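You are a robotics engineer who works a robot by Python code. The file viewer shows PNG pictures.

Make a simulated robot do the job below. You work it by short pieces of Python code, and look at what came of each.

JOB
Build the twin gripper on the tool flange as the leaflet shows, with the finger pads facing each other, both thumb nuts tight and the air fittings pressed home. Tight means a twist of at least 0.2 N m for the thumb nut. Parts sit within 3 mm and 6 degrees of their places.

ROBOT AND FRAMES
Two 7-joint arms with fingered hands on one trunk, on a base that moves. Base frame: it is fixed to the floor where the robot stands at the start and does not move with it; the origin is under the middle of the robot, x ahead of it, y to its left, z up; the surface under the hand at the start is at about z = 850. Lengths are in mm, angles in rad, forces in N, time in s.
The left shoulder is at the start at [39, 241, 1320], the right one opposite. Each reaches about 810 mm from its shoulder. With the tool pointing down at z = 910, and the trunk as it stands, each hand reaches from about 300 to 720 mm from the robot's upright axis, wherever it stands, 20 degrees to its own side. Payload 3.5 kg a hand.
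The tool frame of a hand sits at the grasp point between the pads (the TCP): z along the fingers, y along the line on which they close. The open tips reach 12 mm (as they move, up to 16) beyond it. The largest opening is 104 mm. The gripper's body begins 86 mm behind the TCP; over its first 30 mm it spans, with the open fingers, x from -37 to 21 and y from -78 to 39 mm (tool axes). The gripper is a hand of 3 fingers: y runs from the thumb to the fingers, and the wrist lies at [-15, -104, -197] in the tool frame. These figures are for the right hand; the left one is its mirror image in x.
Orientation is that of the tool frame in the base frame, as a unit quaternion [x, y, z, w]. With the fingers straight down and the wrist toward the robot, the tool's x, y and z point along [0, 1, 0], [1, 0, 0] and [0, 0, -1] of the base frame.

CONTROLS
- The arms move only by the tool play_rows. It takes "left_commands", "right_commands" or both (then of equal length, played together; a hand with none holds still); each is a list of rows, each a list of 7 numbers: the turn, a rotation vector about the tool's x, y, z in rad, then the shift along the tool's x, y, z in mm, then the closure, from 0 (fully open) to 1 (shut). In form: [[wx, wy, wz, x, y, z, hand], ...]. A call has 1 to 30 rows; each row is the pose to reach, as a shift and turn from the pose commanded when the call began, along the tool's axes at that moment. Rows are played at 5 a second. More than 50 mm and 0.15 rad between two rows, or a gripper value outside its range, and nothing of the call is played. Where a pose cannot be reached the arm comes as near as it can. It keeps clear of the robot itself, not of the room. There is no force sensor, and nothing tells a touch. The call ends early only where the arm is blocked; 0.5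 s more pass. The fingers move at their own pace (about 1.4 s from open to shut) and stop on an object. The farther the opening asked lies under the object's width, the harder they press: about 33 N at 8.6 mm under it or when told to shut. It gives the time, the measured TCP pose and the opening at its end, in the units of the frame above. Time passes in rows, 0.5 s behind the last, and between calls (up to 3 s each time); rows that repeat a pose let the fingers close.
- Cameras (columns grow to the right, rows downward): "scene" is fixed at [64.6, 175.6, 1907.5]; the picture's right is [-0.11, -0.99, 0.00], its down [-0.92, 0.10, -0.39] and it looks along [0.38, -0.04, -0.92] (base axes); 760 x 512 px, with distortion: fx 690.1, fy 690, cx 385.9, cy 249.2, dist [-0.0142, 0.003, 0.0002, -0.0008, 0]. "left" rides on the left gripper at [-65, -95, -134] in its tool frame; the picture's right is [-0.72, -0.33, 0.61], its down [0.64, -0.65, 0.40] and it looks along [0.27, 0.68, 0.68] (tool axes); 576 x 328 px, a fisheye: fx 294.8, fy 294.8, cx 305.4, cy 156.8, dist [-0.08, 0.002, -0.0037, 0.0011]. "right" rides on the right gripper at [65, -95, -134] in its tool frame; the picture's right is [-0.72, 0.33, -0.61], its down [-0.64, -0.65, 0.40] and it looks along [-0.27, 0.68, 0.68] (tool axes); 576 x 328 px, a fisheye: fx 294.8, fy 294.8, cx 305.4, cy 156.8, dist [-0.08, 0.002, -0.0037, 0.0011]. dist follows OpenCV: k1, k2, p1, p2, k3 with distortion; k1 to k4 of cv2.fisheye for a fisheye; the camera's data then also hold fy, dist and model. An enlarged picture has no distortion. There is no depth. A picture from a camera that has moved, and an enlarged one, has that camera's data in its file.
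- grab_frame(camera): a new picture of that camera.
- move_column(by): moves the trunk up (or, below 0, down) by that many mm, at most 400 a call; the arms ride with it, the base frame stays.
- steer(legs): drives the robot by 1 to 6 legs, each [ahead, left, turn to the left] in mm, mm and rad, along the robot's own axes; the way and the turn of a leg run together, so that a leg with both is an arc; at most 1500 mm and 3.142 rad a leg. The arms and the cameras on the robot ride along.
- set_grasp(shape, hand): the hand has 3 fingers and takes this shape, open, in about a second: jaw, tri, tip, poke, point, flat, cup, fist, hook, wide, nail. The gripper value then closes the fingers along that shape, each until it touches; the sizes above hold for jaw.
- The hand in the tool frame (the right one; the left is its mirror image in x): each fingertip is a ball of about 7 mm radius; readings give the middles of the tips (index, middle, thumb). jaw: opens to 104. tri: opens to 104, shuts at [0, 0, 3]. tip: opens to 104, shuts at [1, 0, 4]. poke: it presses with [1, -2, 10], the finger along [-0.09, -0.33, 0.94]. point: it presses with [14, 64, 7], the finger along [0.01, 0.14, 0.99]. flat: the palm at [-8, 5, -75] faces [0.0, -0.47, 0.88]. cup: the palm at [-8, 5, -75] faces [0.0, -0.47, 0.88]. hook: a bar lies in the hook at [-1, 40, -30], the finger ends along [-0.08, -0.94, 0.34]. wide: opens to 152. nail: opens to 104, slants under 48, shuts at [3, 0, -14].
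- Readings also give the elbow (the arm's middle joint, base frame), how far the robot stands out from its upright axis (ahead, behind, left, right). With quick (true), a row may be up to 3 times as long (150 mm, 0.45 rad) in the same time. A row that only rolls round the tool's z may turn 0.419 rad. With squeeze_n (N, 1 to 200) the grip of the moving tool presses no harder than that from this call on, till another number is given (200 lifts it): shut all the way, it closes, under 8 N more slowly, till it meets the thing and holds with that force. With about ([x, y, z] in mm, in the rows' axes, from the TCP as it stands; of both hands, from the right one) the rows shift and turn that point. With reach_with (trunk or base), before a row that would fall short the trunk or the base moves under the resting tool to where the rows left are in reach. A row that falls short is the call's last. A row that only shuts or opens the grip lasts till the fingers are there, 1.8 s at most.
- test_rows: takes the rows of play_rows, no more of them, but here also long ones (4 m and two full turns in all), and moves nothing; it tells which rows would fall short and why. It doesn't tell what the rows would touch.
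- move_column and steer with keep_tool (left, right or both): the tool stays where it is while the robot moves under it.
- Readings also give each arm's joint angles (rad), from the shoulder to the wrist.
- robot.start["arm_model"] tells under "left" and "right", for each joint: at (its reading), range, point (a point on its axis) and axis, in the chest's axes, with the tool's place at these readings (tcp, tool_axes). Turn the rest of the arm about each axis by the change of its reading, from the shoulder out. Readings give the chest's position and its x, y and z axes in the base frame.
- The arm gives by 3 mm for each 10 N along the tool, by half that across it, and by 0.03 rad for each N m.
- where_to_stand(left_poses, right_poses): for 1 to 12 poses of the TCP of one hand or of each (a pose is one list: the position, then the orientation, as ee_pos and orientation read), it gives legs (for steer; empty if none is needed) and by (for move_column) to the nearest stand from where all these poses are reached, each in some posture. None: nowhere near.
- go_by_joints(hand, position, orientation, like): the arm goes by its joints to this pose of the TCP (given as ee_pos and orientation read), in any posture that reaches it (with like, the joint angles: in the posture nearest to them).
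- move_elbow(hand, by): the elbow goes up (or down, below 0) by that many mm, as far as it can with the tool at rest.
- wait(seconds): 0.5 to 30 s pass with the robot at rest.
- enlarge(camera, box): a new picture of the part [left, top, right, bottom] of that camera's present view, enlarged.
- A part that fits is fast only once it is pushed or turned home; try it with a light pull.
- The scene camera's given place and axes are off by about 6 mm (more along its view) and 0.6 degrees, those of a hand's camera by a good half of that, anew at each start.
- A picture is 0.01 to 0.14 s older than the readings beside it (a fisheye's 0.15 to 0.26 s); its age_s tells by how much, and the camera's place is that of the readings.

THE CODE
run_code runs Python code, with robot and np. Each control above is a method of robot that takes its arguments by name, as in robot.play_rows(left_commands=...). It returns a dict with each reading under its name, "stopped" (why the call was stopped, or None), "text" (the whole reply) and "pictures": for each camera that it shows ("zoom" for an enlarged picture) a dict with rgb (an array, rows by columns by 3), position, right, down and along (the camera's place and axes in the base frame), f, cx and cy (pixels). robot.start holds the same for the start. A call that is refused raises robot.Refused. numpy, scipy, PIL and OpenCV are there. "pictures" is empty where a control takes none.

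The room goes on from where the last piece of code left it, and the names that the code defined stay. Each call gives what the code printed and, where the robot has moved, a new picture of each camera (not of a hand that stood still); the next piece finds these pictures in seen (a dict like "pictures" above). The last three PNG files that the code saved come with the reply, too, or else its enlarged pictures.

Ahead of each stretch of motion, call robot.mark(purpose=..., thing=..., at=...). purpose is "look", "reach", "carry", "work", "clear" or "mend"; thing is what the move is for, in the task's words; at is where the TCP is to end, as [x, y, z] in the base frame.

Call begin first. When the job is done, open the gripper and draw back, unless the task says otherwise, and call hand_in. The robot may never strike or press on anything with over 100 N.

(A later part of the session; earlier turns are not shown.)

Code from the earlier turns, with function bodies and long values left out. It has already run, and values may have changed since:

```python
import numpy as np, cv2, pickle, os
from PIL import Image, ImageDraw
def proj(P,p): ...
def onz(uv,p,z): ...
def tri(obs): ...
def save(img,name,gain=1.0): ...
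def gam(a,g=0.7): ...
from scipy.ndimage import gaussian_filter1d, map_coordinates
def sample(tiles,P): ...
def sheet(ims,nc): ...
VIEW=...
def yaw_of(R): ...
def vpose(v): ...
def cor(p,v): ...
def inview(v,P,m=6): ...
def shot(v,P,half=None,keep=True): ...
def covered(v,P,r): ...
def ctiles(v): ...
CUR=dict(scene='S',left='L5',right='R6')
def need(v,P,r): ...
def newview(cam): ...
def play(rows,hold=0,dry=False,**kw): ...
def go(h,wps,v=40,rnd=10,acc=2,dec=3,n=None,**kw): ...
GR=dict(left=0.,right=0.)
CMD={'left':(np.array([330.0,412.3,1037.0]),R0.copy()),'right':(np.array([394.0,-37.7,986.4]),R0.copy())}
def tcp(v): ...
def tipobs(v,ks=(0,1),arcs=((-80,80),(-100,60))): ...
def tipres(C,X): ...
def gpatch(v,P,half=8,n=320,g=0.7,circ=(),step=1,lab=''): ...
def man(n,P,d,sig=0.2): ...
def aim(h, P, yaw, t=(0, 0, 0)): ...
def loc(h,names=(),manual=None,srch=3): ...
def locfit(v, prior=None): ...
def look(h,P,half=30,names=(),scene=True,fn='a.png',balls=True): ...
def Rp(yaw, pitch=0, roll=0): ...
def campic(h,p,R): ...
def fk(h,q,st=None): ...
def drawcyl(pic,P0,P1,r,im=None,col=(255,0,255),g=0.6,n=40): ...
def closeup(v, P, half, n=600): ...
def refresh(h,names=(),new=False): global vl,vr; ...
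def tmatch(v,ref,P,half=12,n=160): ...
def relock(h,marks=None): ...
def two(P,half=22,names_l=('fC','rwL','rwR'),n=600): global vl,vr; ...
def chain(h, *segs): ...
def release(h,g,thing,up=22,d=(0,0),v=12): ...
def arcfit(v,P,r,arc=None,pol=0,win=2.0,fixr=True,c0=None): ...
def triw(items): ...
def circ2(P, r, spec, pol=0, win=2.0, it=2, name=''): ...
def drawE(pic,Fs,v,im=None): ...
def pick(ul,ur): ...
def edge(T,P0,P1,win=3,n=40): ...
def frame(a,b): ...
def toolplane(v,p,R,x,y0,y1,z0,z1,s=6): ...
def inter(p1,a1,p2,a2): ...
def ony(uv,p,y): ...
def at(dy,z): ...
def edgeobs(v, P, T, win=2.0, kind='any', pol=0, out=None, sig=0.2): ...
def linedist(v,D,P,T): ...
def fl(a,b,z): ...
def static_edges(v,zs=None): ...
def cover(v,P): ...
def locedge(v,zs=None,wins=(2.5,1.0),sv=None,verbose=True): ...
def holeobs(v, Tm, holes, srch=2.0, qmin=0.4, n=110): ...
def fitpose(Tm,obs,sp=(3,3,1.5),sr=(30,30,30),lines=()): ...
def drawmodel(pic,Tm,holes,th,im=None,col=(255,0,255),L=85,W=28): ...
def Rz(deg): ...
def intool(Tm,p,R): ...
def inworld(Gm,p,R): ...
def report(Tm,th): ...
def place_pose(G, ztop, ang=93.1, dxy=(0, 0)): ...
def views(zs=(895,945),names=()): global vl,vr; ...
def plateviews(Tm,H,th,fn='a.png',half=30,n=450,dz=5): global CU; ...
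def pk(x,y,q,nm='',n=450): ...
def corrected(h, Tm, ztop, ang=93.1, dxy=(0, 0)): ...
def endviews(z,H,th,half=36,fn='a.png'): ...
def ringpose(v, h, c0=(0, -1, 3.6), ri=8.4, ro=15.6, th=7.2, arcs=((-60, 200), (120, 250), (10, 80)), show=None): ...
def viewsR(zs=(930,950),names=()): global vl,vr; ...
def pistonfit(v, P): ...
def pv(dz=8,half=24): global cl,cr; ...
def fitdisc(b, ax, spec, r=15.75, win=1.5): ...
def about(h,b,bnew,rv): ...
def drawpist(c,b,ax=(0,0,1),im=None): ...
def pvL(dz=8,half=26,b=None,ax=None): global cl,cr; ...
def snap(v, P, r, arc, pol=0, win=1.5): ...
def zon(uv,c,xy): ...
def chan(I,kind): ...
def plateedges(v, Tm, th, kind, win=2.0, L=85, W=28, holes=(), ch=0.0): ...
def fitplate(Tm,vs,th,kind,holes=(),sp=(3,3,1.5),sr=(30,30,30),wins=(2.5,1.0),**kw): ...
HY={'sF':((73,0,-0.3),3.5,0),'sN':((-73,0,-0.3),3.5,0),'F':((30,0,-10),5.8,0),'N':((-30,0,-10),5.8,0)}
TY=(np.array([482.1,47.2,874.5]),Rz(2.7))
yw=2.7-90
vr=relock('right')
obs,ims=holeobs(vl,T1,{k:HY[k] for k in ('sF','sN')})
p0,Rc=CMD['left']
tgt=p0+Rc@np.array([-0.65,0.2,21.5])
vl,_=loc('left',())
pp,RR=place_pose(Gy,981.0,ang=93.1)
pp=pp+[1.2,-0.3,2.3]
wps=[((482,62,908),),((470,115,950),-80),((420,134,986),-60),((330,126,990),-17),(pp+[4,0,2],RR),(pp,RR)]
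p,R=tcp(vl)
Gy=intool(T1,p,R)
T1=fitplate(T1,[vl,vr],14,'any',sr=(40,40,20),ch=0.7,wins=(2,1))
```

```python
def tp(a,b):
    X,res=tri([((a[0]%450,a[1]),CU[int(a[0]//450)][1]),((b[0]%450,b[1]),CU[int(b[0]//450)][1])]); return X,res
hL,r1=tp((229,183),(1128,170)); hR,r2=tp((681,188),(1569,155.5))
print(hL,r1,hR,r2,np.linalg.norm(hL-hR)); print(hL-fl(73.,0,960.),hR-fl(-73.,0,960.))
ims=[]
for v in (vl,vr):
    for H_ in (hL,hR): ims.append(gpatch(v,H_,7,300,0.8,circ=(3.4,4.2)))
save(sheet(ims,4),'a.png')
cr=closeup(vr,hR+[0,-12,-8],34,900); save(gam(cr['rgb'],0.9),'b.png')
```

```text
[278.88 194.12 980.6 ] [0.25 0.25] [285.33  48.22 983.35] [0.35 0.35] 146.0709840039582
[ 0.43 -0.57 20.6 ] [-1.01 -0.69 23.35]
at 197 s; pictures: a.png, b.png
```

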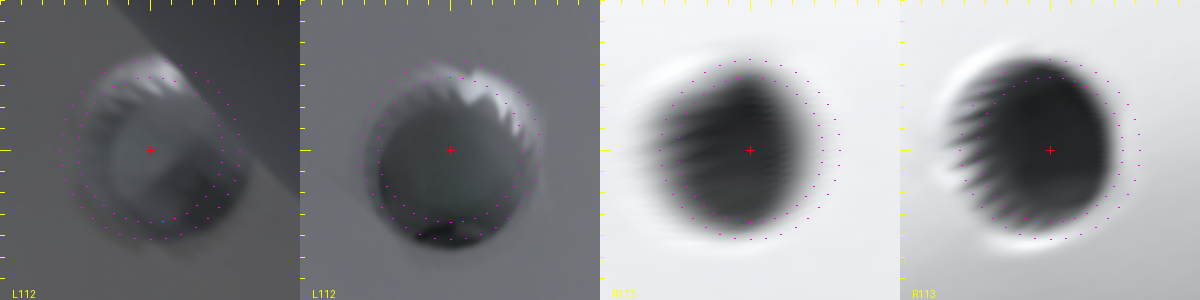

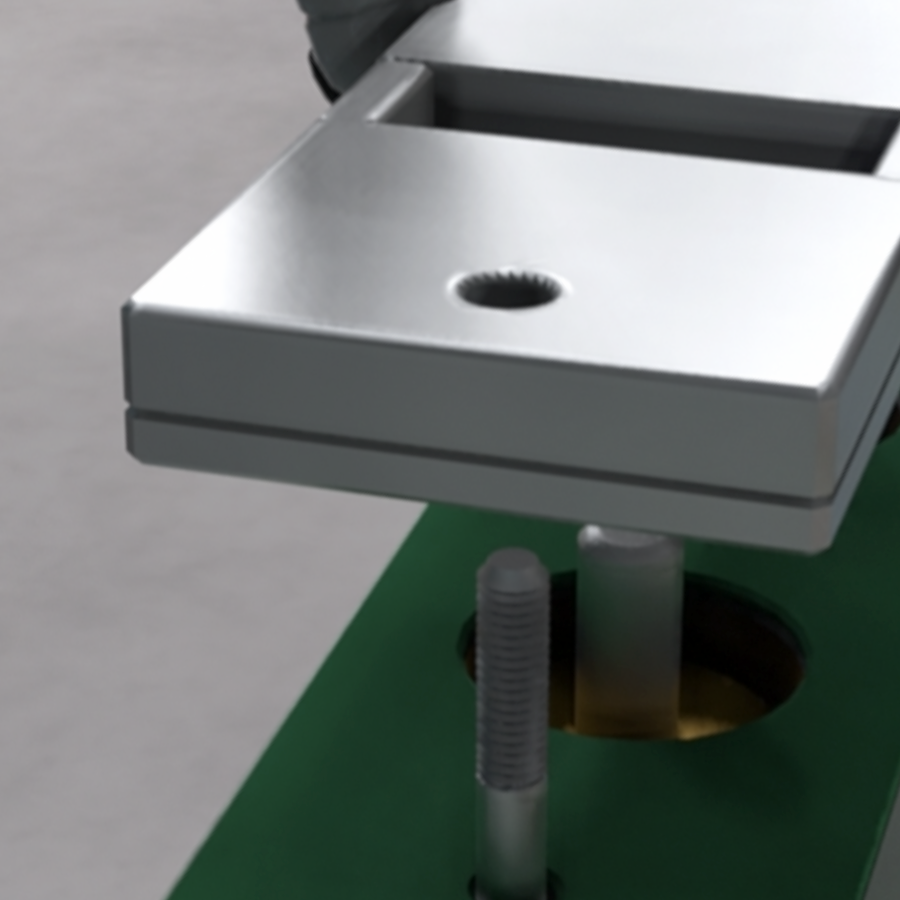

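```python
def Tfrom(hL,hR,nx=0):
    x=hL-hR; x/=np.linalg.norm(x); n=np.array([nx,0,1.]); n-=x*(x@n); n/=np.linalg.norm(n)
    return (hL+hR)/2,np.c_[x,np.cross(n,x),n]
T1=Tfrom(hL,hR,0.015); p,R=tcp(vl); Gy=intool(T1,p,R)
pa,Ra=corrected('left',T1,978.0,dxy=(0,-0.1)); pb,Rb=corrected('left',T1,965.0,dxy=(0,-0.1)); g=GR['left']
rows=[((CMD['left'][0]+pa)/2,Ra,g),(pa,Ra,g)]+[(pa+(pb-pa)*f,Rb,g) for f in (0.15,0.35,0.6,0.85,1)]
play({'left':rows},hold=1)
views(zs=None); p,R=tcp(vl); T1=inworld(Gy,p,R); report(T1,14)
plateviews(T1,HY,14,dz=-2,half=34)
```

```text
t=199.0 left pos [283.  121.4 964.3] err [-0.45  0.58 -0.86] rot err mrad [ 0.12 -0.15 -2.44] yaw 3.5 gap 47.7 
   tips [[-8.9, 31.4, 4.0], [9.3, 31.5, 3.7], [1.0, -33.2, 3.4]] elbow [281.7, 367.8, 1264.6] q [1.932, 0.353, -1.972, 2.47, 0.93, -1.604, 2.241] chest [-25.9, 45.9, 1207.9]
L114 e [-1.43  0.53 -1.26 -0.35  1.96  0.52] tcp [282.25 120.95 962.28] tcp-cmd [-1.2   0.13 -2.89] rot [ 0.55  2.95 -0.49]
     long1:2:-0.74 short1:2:-0.14 long-1:11:0.03 short-1:10:0.01
R115 match [0.87, 0.82, 0.94] shift [ 0.31 -0.02 -0.14 -0.13 -0.25 -0.25] rms 0.17
  hole bottom - stud top [ -0.15  -0.25 -10.07]
  hole bottom - stud top [-0.16 -0.25 -9.54]
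  tilt mrad (normal x,y) [-3.51  3.48]
at 199 s; pictures: scene, left, a.png
```

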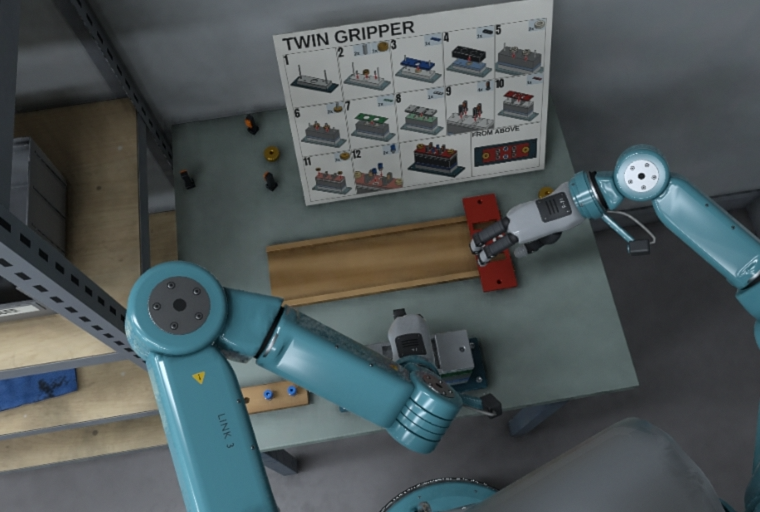

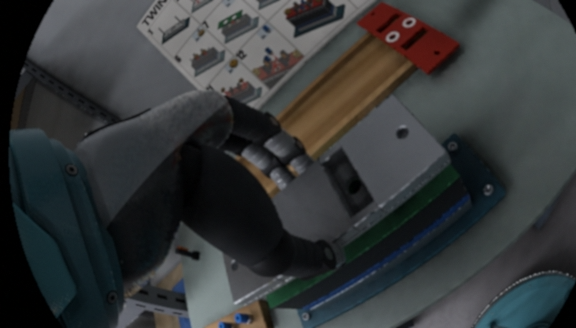

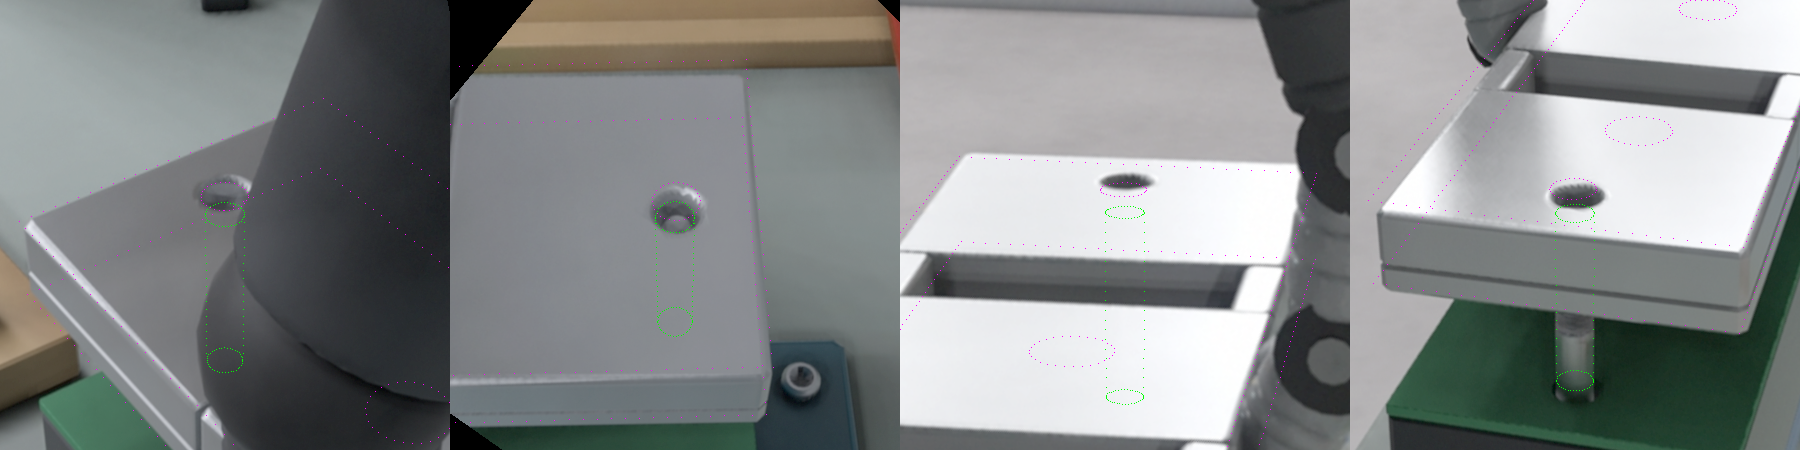

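```python
hL,r1=tp((223,192),(1127,182)); hR,r2=tp((677,208),(1576,196))
print(hL,r1,hR,r2,np.linalg.norm(hL-hR)); print(hL-fl(73.,0,960.),hR-fl(-73.,0,960.))
T1=Tfrom(hL,hR,0.0)
save(sheet([drawmodel(closeup(vl,fl(50,-20,950),45,800),T1,HY,14),drawmodel(closeup(vr,fl(0,20,945),65,800),T1,HY,14)],2),'b.png')
```

```text
[278.46 195.11 964.39] [0.35 0.35] [286.29  48.76 962.79] [0.31 0.31] 146.56510372867132
[0.01 0.41 4.39] [-0.05 -0.15  2.79]
at 199 s; pictures: b.png
```

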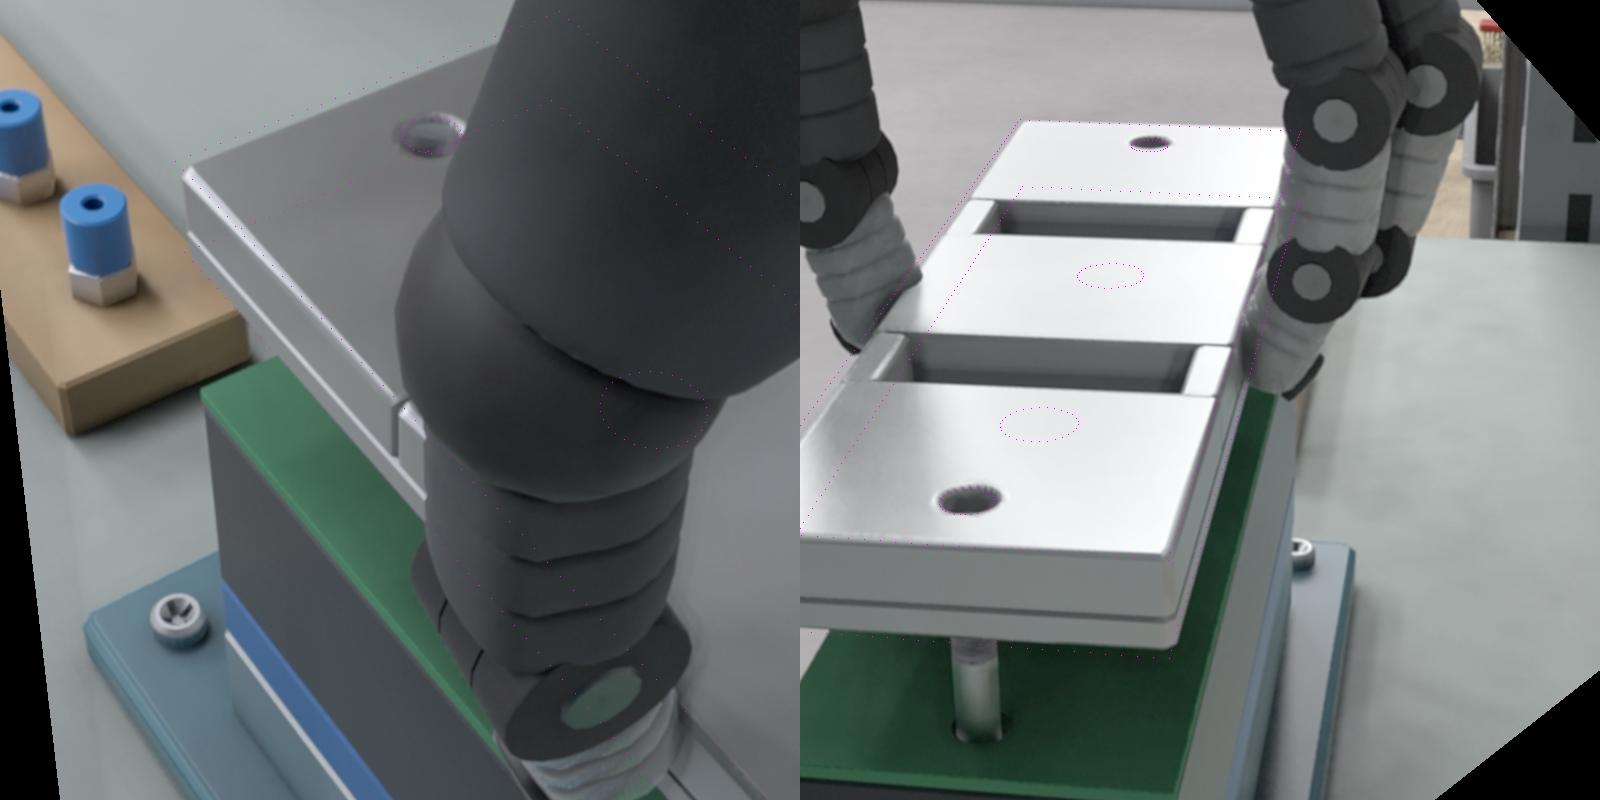

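```python
p,R=tcp(vl); Gy=intool(T1,p,R)
pa,Ra=corrected('left',T1,958.0,dxy=(0,0.0)); pb,Rb=corrected('left',T1,942.2,dxy=(0,0.0)); g=GR['left']
rows=[((CMD['left'][0]*2+pa)/3,Ra,g),(pa,Ra,g)]+[(pa+(pb-pa)*f,Rb,g) for f in (0.15,0.3,0.5,0.72,0.9,1)]
play({'left':rows},hold=1)
views(zs=(947,957)); p,R=tcp(vl); T1=inworld(Gy,p,R); print(T1[0])
endviews(942.2,HY,14)
```

```text
t=200.9 left pos [282.7 121.7 943.5] err [-0.77  1.03 -0.29] rot err mrad [ 1.08  1.53 -3.12] yaw 3.6 gap 47.7 
   tips [[-8.9, 31.4, 4.0], [9.3, 31.5, 3.7], [1.0, -33.2, 3.4]] elbow [282.0, 364.6, 1250.8] q [1.88, 0.34, -2.033, 2.454, 0.845, -1.592, 2.271] chest [-25.8, 45.7, 1211.4]
L116 e [-0.64  0.24 -0.4  -2.5   0.65  0.83] tcp [282.78 121.28 942.06] tcp-cmd [-0.69  0.61 -1.73] rot [-0.21  1.88 -1.51]
     long1:5:0.15 short1:2:-0.05 long-1:10:-0.03 short-1:10:-0.08 stud1:10:0.15 stud1:10:-0.80 stud-1:10:0.08 stud-1:10:0.64
R117 match [0.87, 0.82, 0.94] shift [ 0.02  0.01 -0.03 -0.03  0.04 -0.1 ] rms 0.15
[282.91 122.28 943.36]
at 201 s; pictures: scene, left, a.png
```

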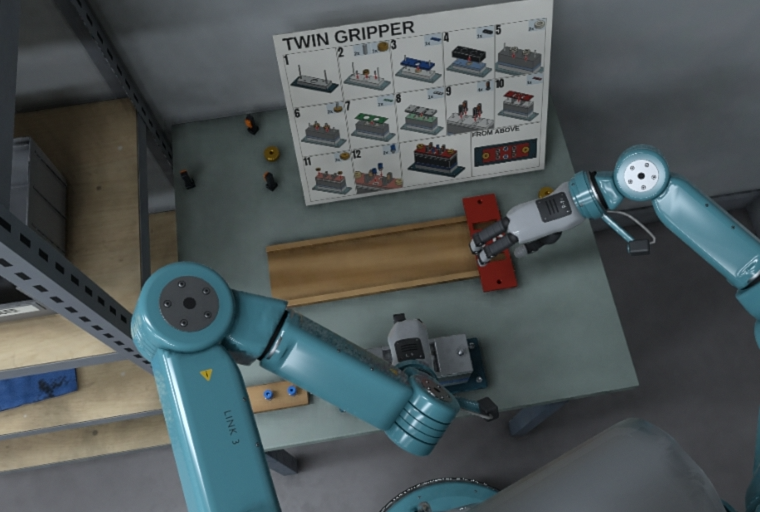

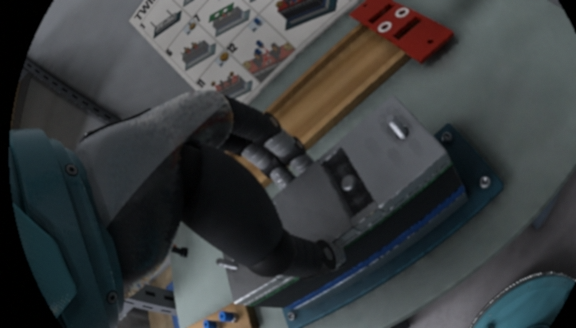

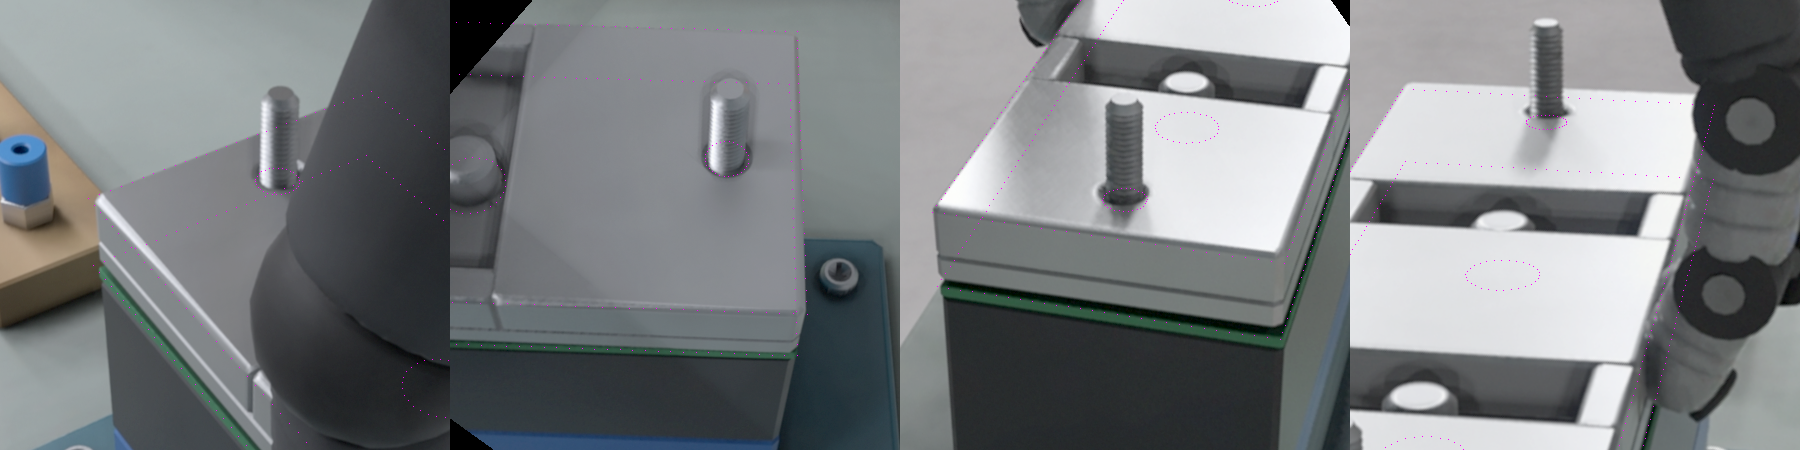

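```python
p0,Rc=CMD['left']; g=GR['left']
play({'left':[(p0+[0,0,-1.2],Rc,g),(p0+[0,0,-2.0],Rc,g)]})
robot.mark(purpose='clear',thing='grey guide plate',at=[298.,124.,978.])
p0=CMD['left'][0]
rows=chain('left',([(p0+[0,0,0.2],Rc,0.42),(p0+[0,0,0.6],Rc,0.42)],None),([(p0+[0,0,22],),((296,124,979),0)],dict(v=15,acc=2,dec=2)))
play({'left':rows},hold=1)
views(zs=(947,957))
endviews(942.2,HY,14)
ims=[closeup(v,fl(a,0,938),34,450) for v in (vl,vr) for a in (30,-30)]
save(sheet([gam(c['rgb'],0.8) for c in ims],4),'b.png')
```

```text
t=201.7 left pos [283.4 119.6 942.6] err [-0.07 -1.07  0.81] rot err mrad [ 0.99  4.36 -3.12] yaw 3.6 gap 47.5 
   tips [[-7.9, 32.5, 3.6], [9.3, 31.5, 3.7], [1.0, -33.2, 3.4]] elbow [283.8, 363.2, 1250.0] q [1.878, 0.34, -2.035, 2.452, 0.841, -1.59, 2.269] chest [-25.9, 45.7, 1211.4]
t=204.5 left pos [296.7 123.5 978.9] err [ 0.7 -0.5 -0.1] rot err mrad [-0.  0.  0.] yaw -0.0 gap 61.4 
   tips [[-8.2, 37.3, 3.6], [8.8, 38.0, 4.0], [0.1, -39.0, 2.8]] elbow [270.8, 387.6, 1279.9] q [1.993, 0.428, -1.965, 2.461, 0.953, -1.503, 2.119] chest [-25.4, 45.5, 1209.9]
L118 e [-1.17 -0.45  0.1  -1.92  2.67 -2.5 ] tcp [295.5  124.07 977.52] tcp-cmd [-0.5   0.07 -1.48] rot [ 0.86  5.46 -2.99]
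     long1:3:-0.71 long-1:7:0.14 short-1:10:-0.09 stud1:10:-0.02 stud1:10:-0.72 stud-1:10:0.23 stud-1:10:-0.09
R119 match [0.87, 0.81, 0.94] shift [-0.53 -0.16  0.07 -0.1   0.36  0.39] rms 0.17
at 205 s; pictures: scene, left, a.png, b.png
```

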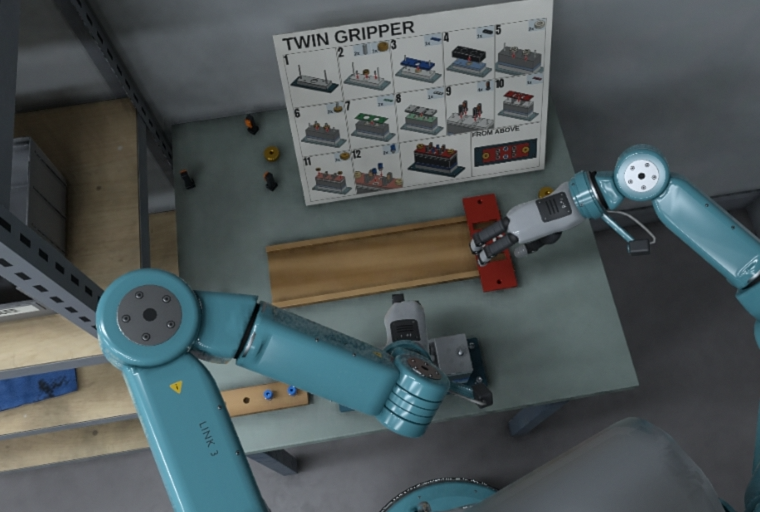

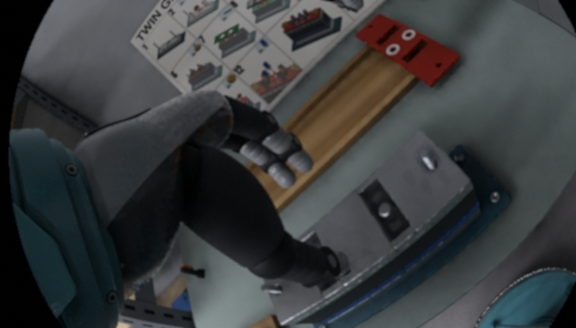

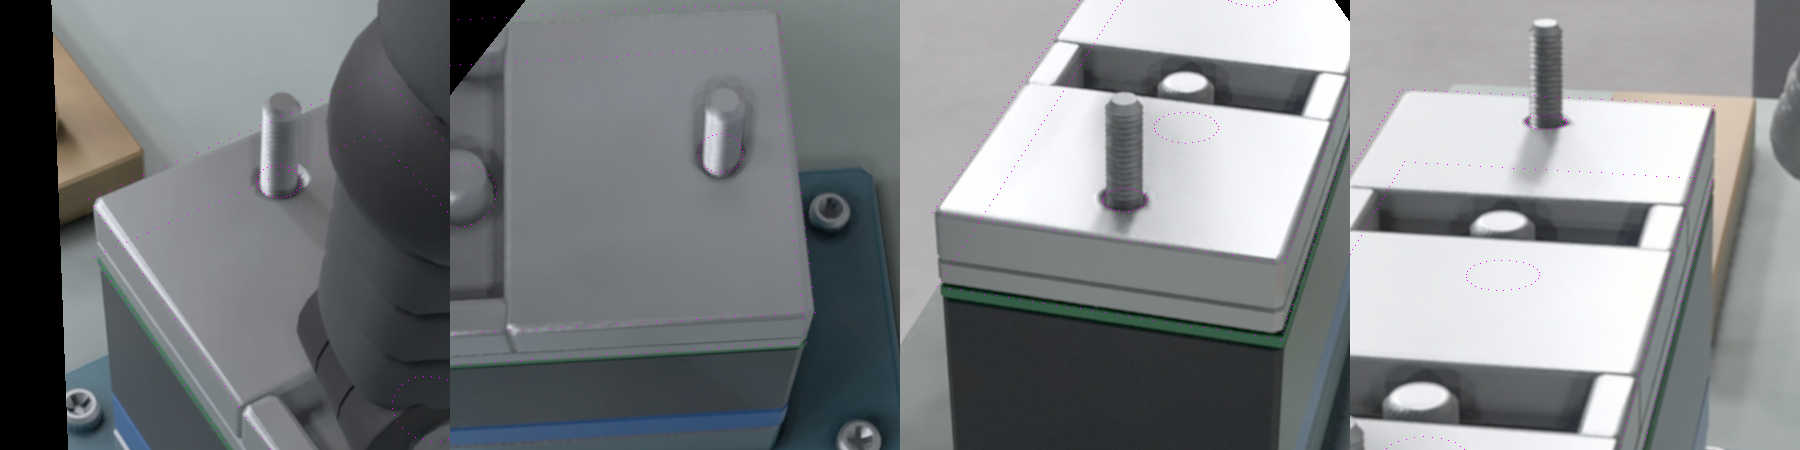

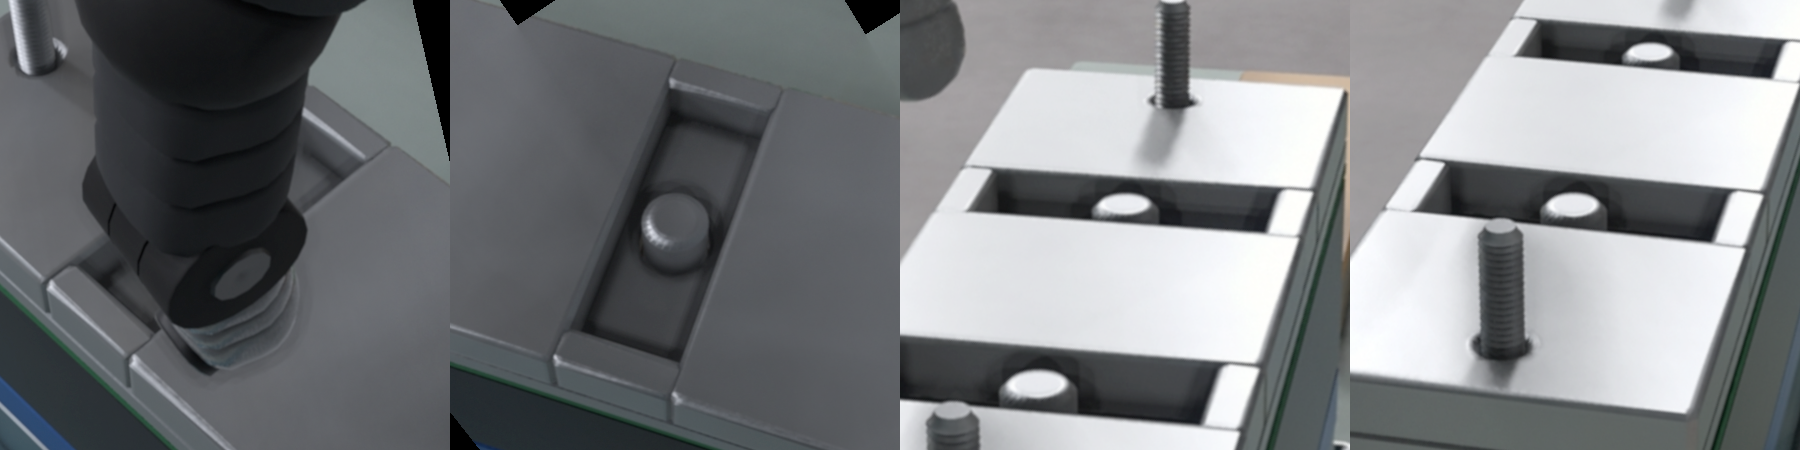

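```python
def flortho(v,z,a0,a1,b0,b1,s=8,g=0.7,step=5):
    # top view in flange coordinates: up=+b (away), left=+a
    for a in np.arange(a0,a1+1,10):
        for b_ in np.arange(b0,b1+1,10):
            X=fl(float(a),float(b_),z)
            if CUR[VIEW[v]['cam']]==v and inview(v,X) and not covered(v,X,5): shot(v,X)
    A,B=np.meshgrid(a1-np.arange(int((a1-a0)*s))/s,b1-np.arange(int((b1-b0)*s))/s)
    im=Image.fromarray(gam(np.clip(sample(ctiles(v),fl(A,B,np.full(A.shape,z))),0,255),g)); d=ImageDraw.Draw(im)
    for a in np.arange(np.ceil(a0/step)*step,a1,step):
        for b_ in np.arange(np.ceil(b0/step)*step,b1,step):
            u,w=(a1-a)*s,(b1-b_)*s; d.point([(u,w),(u+1,w),(u,w+1),(u+1,w+1)],fill=(255,0,0))
        d.text(((a1-a)*s-6,0),'%d'%a,fill=(255,255,0))
    for b_ in np.arange(np.ceil(b0/step)*step,b1,step): d.text((0,(b1-b_)*s-5),'%d'%b_,fill=(255,255,0))
    return np.array(im)
save(sheet([flortho(vl,942.2,-45,-15,-32,32,12),flortho(vr,942.2,-45,-15,-32,32,12,1.2),flortho(vr,942.2,15,45,-32,32,12,1.2),flortho(vl,932.2,-45,-15,-32,32,12)],4),'a.png')
z1=robot.enlarge(camera='scene',box=[440,75,552,175])['pictures']['zoom']; save(z1,'b.png')
z2=robot.enlarge(camera='scene',box=[300,130,470,205])['pictures']['zoom']; save(z2,'c.png')
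```

```text
at 205 s; pictures: a.png, b.png, c.png
```

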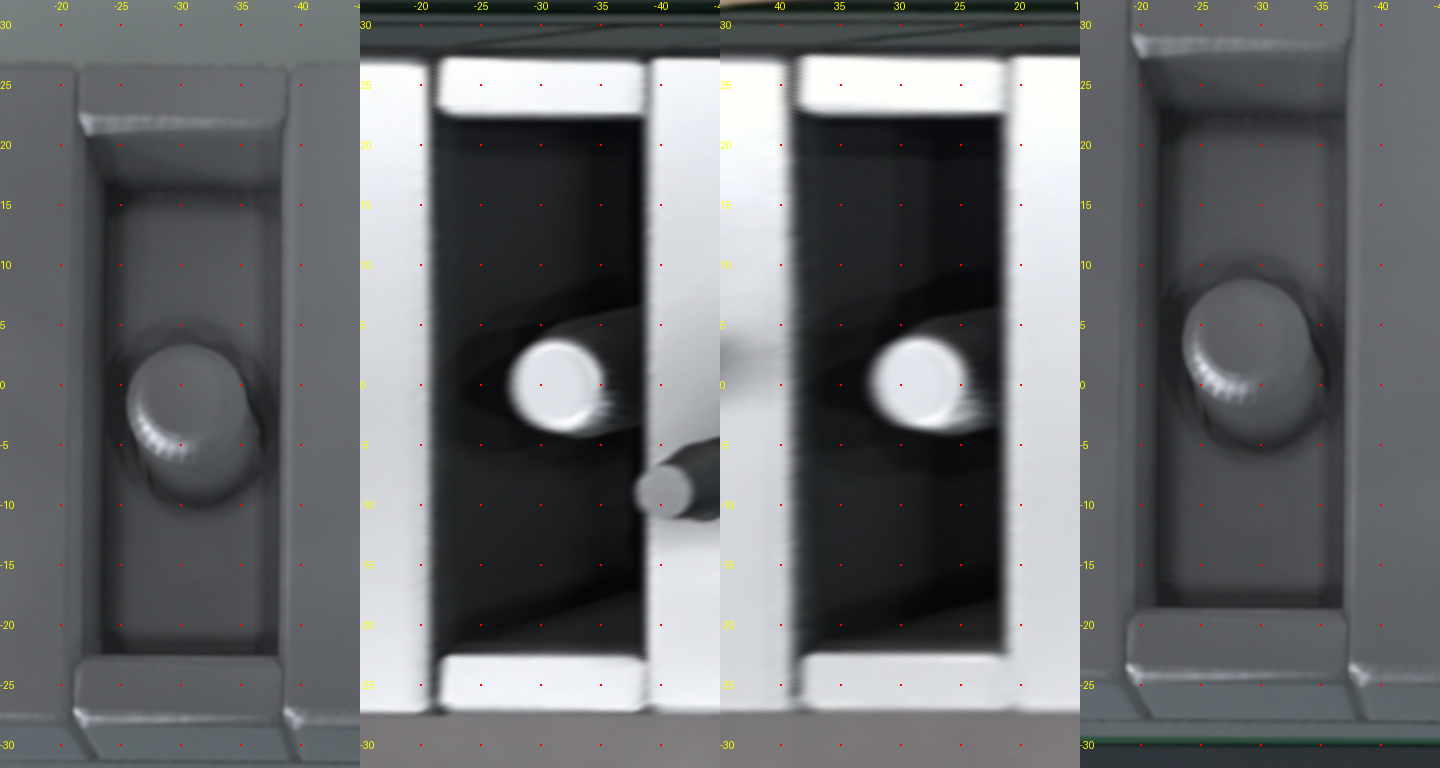

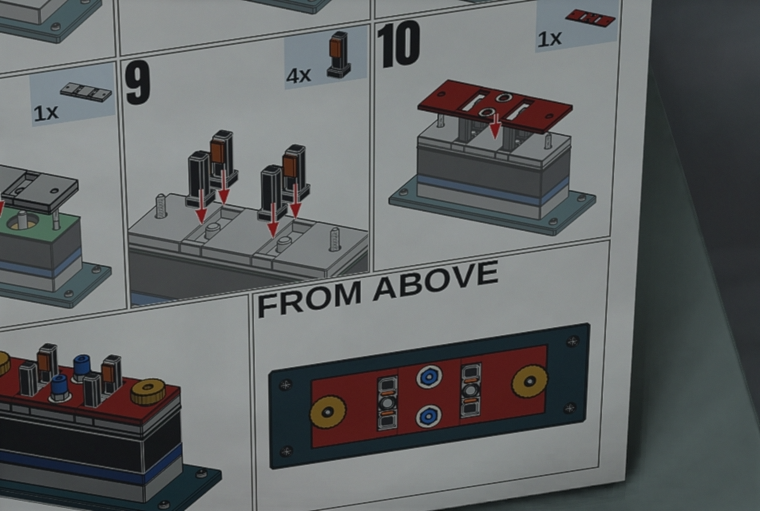

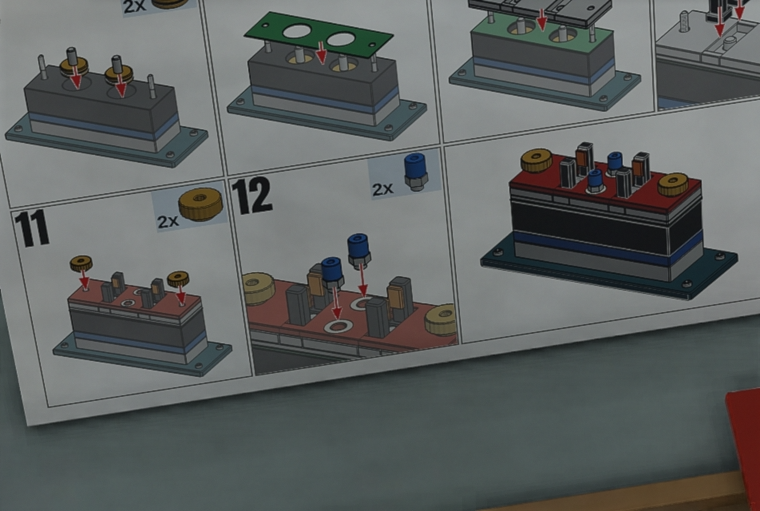

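```python
newview('scene')
FG={'f1':np.array([748,345,871.]),'f2':np.array([634,320,871.]),'f3':np.array([652,462,871.]),'f4':np.array([417,412,871.])}
def closeup0(v,P,half,n=600):
    pos,R=vpose(v); al=np.array(P)-pos; D=np.linalg.norm(al); al/=D
    rt=np.cross(al,[0,0,1.]); rt/=np.linalg.norm(rt); dn=np.cross(al,rt); f=n/2/half*D
    u=(np.arange(n)-n/2)/f; U,Vv=np.meshgrid(u,u)
    img=np.clip(sample(ctiles(v)+[cor(VIEW[v]['base'],v)],pos+D*(al+U[...,None]*rt+Vv[...,None]*dn)),0,255).astype(np.uint8)
    return dict(rgb=img,position=pos,right=rt,down=dn,along=al,f=f,cx=n/2,cy=n/2)
def lab(im,t):
    im=Image.fromarray(im); ImageDraw.Draw(im).text((3,3),t,fill=(255,255,0)); return np.array(im)
for k,P in FG.items():
    for v in ('S',vl,vr):
        if inview(v,P): need(v,P,25)
    print(k,[(v,int(np.linalg.norm(vpose(v)[0]-P))) for v in VIEW if VIEW[v]['tiles'] and inview(v,P) and covered(v,P,8)])
```

```text
f1 [('S', 1268), ('L', 608), ('L5', 599), ('L7', 618), ('R8', 683), ('L32', 254), ('L57', 310), ('L58', 306), ('L118', 667), ('R119', 683)]
f2 [('S', 1206), ('L', 529), ('R', 560), ('L3', 575), ('R4', 573), ('L5', 504), ('L7', 513), ('R8', 594), ('L32', 181), ('L57', 216), ('L58', 207), ('R102', 604), ('L118', 564), ('R119', 605)]
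f3 [('S', 1240), ('L', 564), ('L7', 530), ('R8', 715), ('L32', 239), ('R102', 732), ('L118', 655), ('R119', 733)]
f4 [('S', 1134), ('L', 441), ('L7', 311), ('R20', 627), ('R39', 627), ('L43', 492), ('L45', 486), ('L47', 463), ('L51', 505), ('L53', 492), ('L55', 468), ('R96', 627), ('L105', 484), ('L112', 494), ('L114', 487), ('L116', 477), ('L118', 482), ('R119', 627)]
at 205 s; pictures: 1464_zoom.png, 1465_zoom.png, 1466_zoom.png
```

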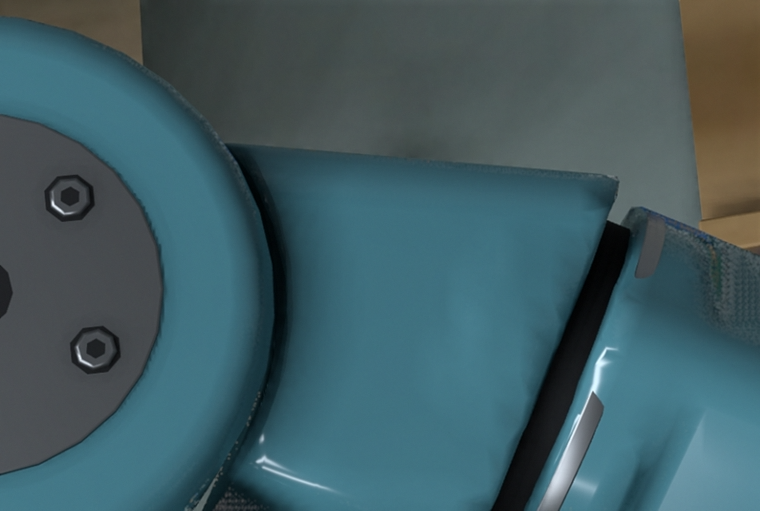

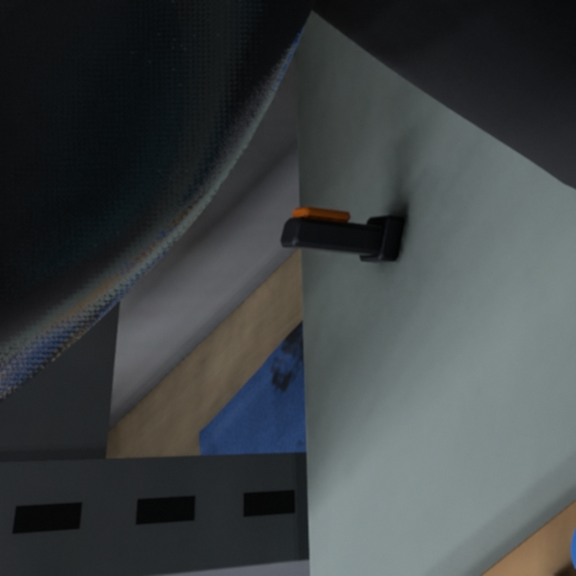

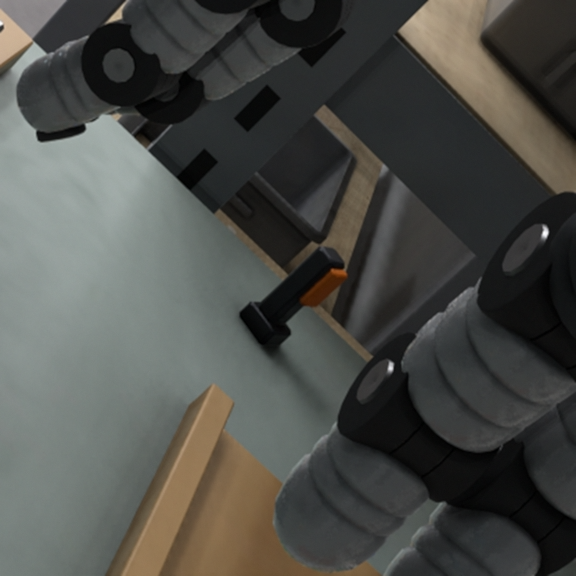

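```python
FV={'f1':['L32','L57','L118','R119','S'],'f2':['L32','L58','L118','R119','S'],'f3':['L32','L7','L118','R119','S'],'f4':['L7','L','L118','R119','R20']}
FC={k:[closeup0(v,FG[k],30,360) for v in FV[k]] for k in FG}
save(sheet([lab(gam(c['rgb'],0.5),k+' '+v) for k in FG for v,c in zip(FV[k],FC[k])],5),'a.png')
```

```text
at 205 s; pictures: a.png
```

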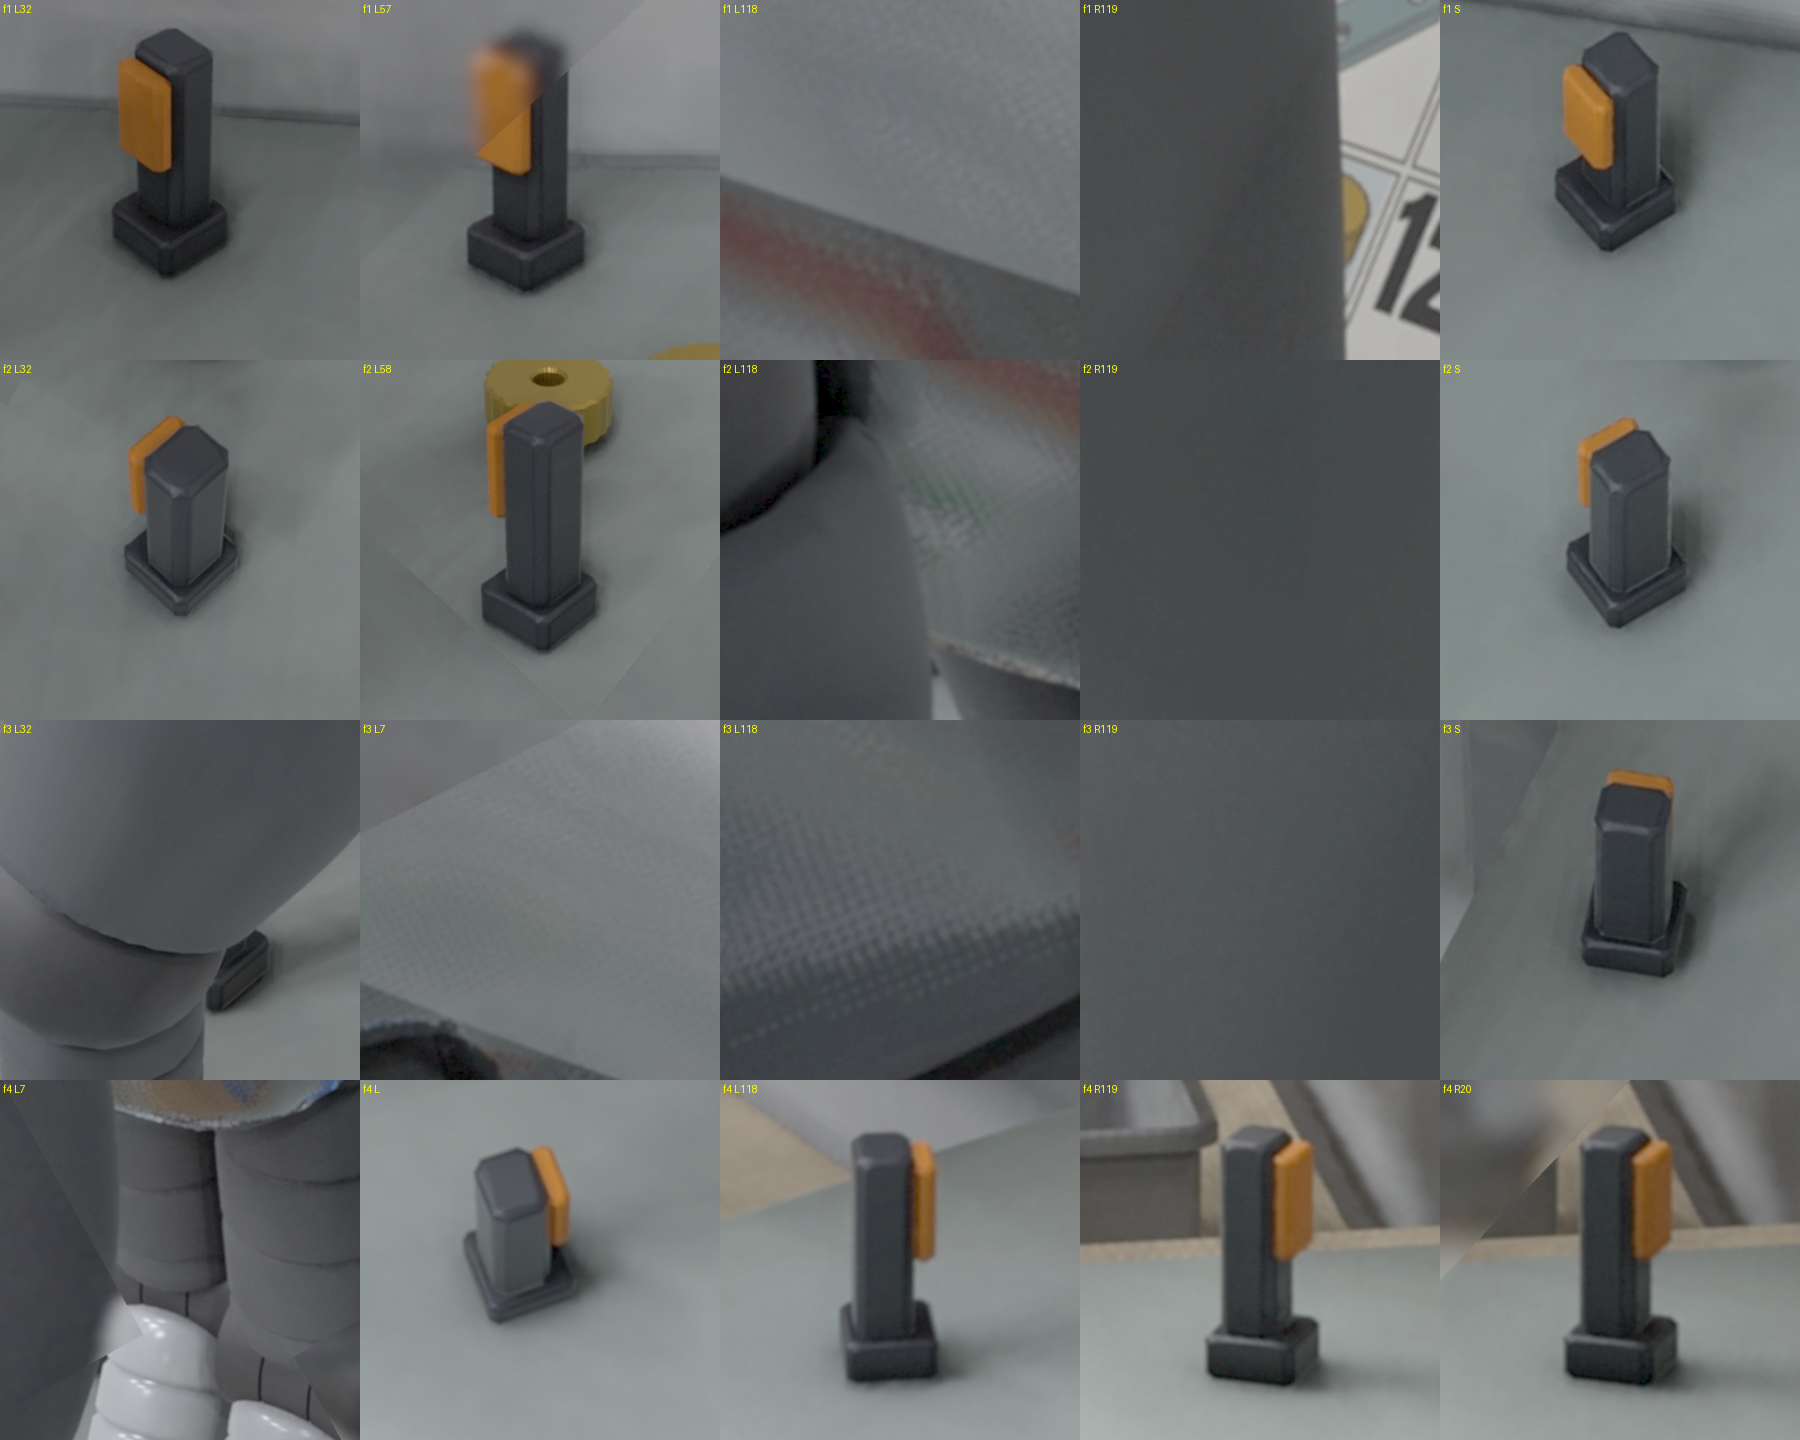

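```python
src='''
from scipy.spatial import ConvexHull
def cbox(c,h,ch):
    P=[]
    for s in np.array(np.meshgrid([1,-1],[1,-1],[1,-1])).reshape(3,-1).T:
        for k in range(3):
            e=np.array(h,float)-ch; e[k]+=ch; P.append(np.array(c)+s*e)
    return np.array(P)
def fparts(s):
    fx,fy,fh,px,py,H,t,w,z0,z1,ch,pc,ox=s
    return [cbox([0,0,fh/2],[fx/2,fy/2,fh/2],ch),cbox([ox,0,(H+fh-3)/2],[px/2,py/2,(H-fh+3)/2],ch),cbox([ox+px/2+t/2,0,(z0+z1)/2],[t/2,w/2,(z1-z0)/2],pc)]
def hulls(parts,Tm,pic,off=(0,0)):
    out=[]
    for P in parts:
        uv=proj(Tm[0]+P@Tm[1].T,pic)+off; h=ConvexHull(uv); out.append((uv[h.vertices],h.equations))
    return out
def sdist(H,U): return np.array([(U@e[:,:2].T+e[:,2]).max(1) for _,e in H])
def siledges(parts,Tm,pic,win,off=(0,0),mask=None,front=None):
    H=hulls(parts,Tm,pic,off); sc=pic['f']/np.linalg.norm(Tm[0]-pic['position']); I=pic['rgb'].astype(np.float32); out=[]
    o=np.arange(-win,win+1e-6,0.05)*sc
    for k,(V,e) in enumerate(H):
        U=[];N=[]
        for a,b in zip(V,np.roll(V,-1,0)):
            L=np.linalg.norm(b-a); n=int(L/sc/0.8)
            if n<1: continue
            t=(np.arange(n)+0.5)/n; U.append(a+t[:,None]*(b-a)); N.append(np.tile([(b-a)[1]/L,-(b-a)[0]/L],(n,1)))
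        if not U: continue
        U=np.concatenate(U);N=np.concatenate(N); sd=np.delete(sdist(H,U),k,0).min(0) if len(H)>1 else np.full(len(U),99.)
        m=(sd>0.6*sc)|(k==front)
        if mask is not None: m&=mask(U)
        m&=(U>win*sc+1).all(1)&(U<np.array(I.shape[1::-1])-win*sc-2).all(1)
        U,N=U[m],N[m]
        if len(U)==0: continue
        X=U[:,None]+o[None,:,None]*N[:,None]; S=np.stack([map_coordinates(I[...,c],[X[...,1],X[...,0]],order=1) for c in range(3)],-1)
        if k==2 and len(H)==3: g=-gaussian_filter1d(S[...,0]-S[...,2],4,axis=1,order=1,mode='nearest')/0.05/10
        else: g=np.linalg.norm(gaussian_filter1d(np.sqrt(np.maximum(S,0)),4,axis=1,order=1,mode='nearest'),axis=2)/0.05
        j=g.argmax(1); w=g.max(1); ok=(j>1)&(j<len(o)-2)&(w>1.0)
        out.append((k,X[np.arange(len(U)),j][ok]))
    return out,sc
def drawsil(parts,Tm,pic,off=(0,0),E=(),g=0.5,im=None):
    im=Image.fromarray(gam(pic['rgb'],g) if im is None else im); d=ImageDraw.Draw(im)
    for V,_ in hulls(parts,Tm,pic,off):
        for a,b in zip(V,np.roll(V,-1,0)):
            for t in np.linspace(0,1,max(2,int(np.linalg.norm(b-a)/4))): d.point([tuple(a+t*(b-a))],fill=(255,0,255))
    for k,U in E:
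        for u in U: d.point([tuple(u)],fill=(0,255,0))
    return np.array(im)
def padfront(Tm,pic): return 2 if (Tm[1].T@(pic['position']-Tm[0]))[0]>12 else None
def silres(parts,Tm,pic,E,sc,off=(0,0)):
    H=hulls(parts,Tm,pic,off); return np.concatenate([sdist([H[k]],U)[0]/sc for k,U in E]+[[]])
def rob(r): return np.sign(r)*np.sqrt(np.log1p(r*r)+1e-18)
'''
open('lib7.py','w').write(src); exec(src)
FU={'f1':['L32','S'],'f2':['L32','L58','S'],'f3':['S'],'f4':['L','L118','R119']}
FC={k:[closeup0(v,FG[k]+[0,0,3],30,480) for v in FU[k]] for k in FG}
FS=np.array([15,15,8,10,11,42,3,10,22,40,1.2,0.7,0.])
# start positions from the foot centre seen in the first picture of each
st={'f1':((170,238),135),'f2':((181,560-360+0),50),'f3':((1634-1440,935-720),15),'f4':((520-360,1275-1080),-35)}
FP={}
for k,v0 in zip(FG,('L32','L32','S','L')):
    c=closeup0(v0,FG[k],30,360); FP[k]=np.r_[onz(st[k][0],c,854.)[:2],st[k][1]]
print(FP)
TF=lambda x:(np.r_[x[:2],850.],Rz(x[2]))
save(sheet([drawsil(fparts(FS),TF(FP[k]),c) for k in FG for c in FC[k]],4),'a.png')
```

```text
{'f1': array([752.09, 347.38, 135.  ]), 'f2': array([638.17, 319.99,  50.  ]), 'f3': array([656.39, 461.5 ,  15.  ]), 'f4': array([417.41, 417.21, -35.  ])}
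at 205 s; pictures: a.png
```

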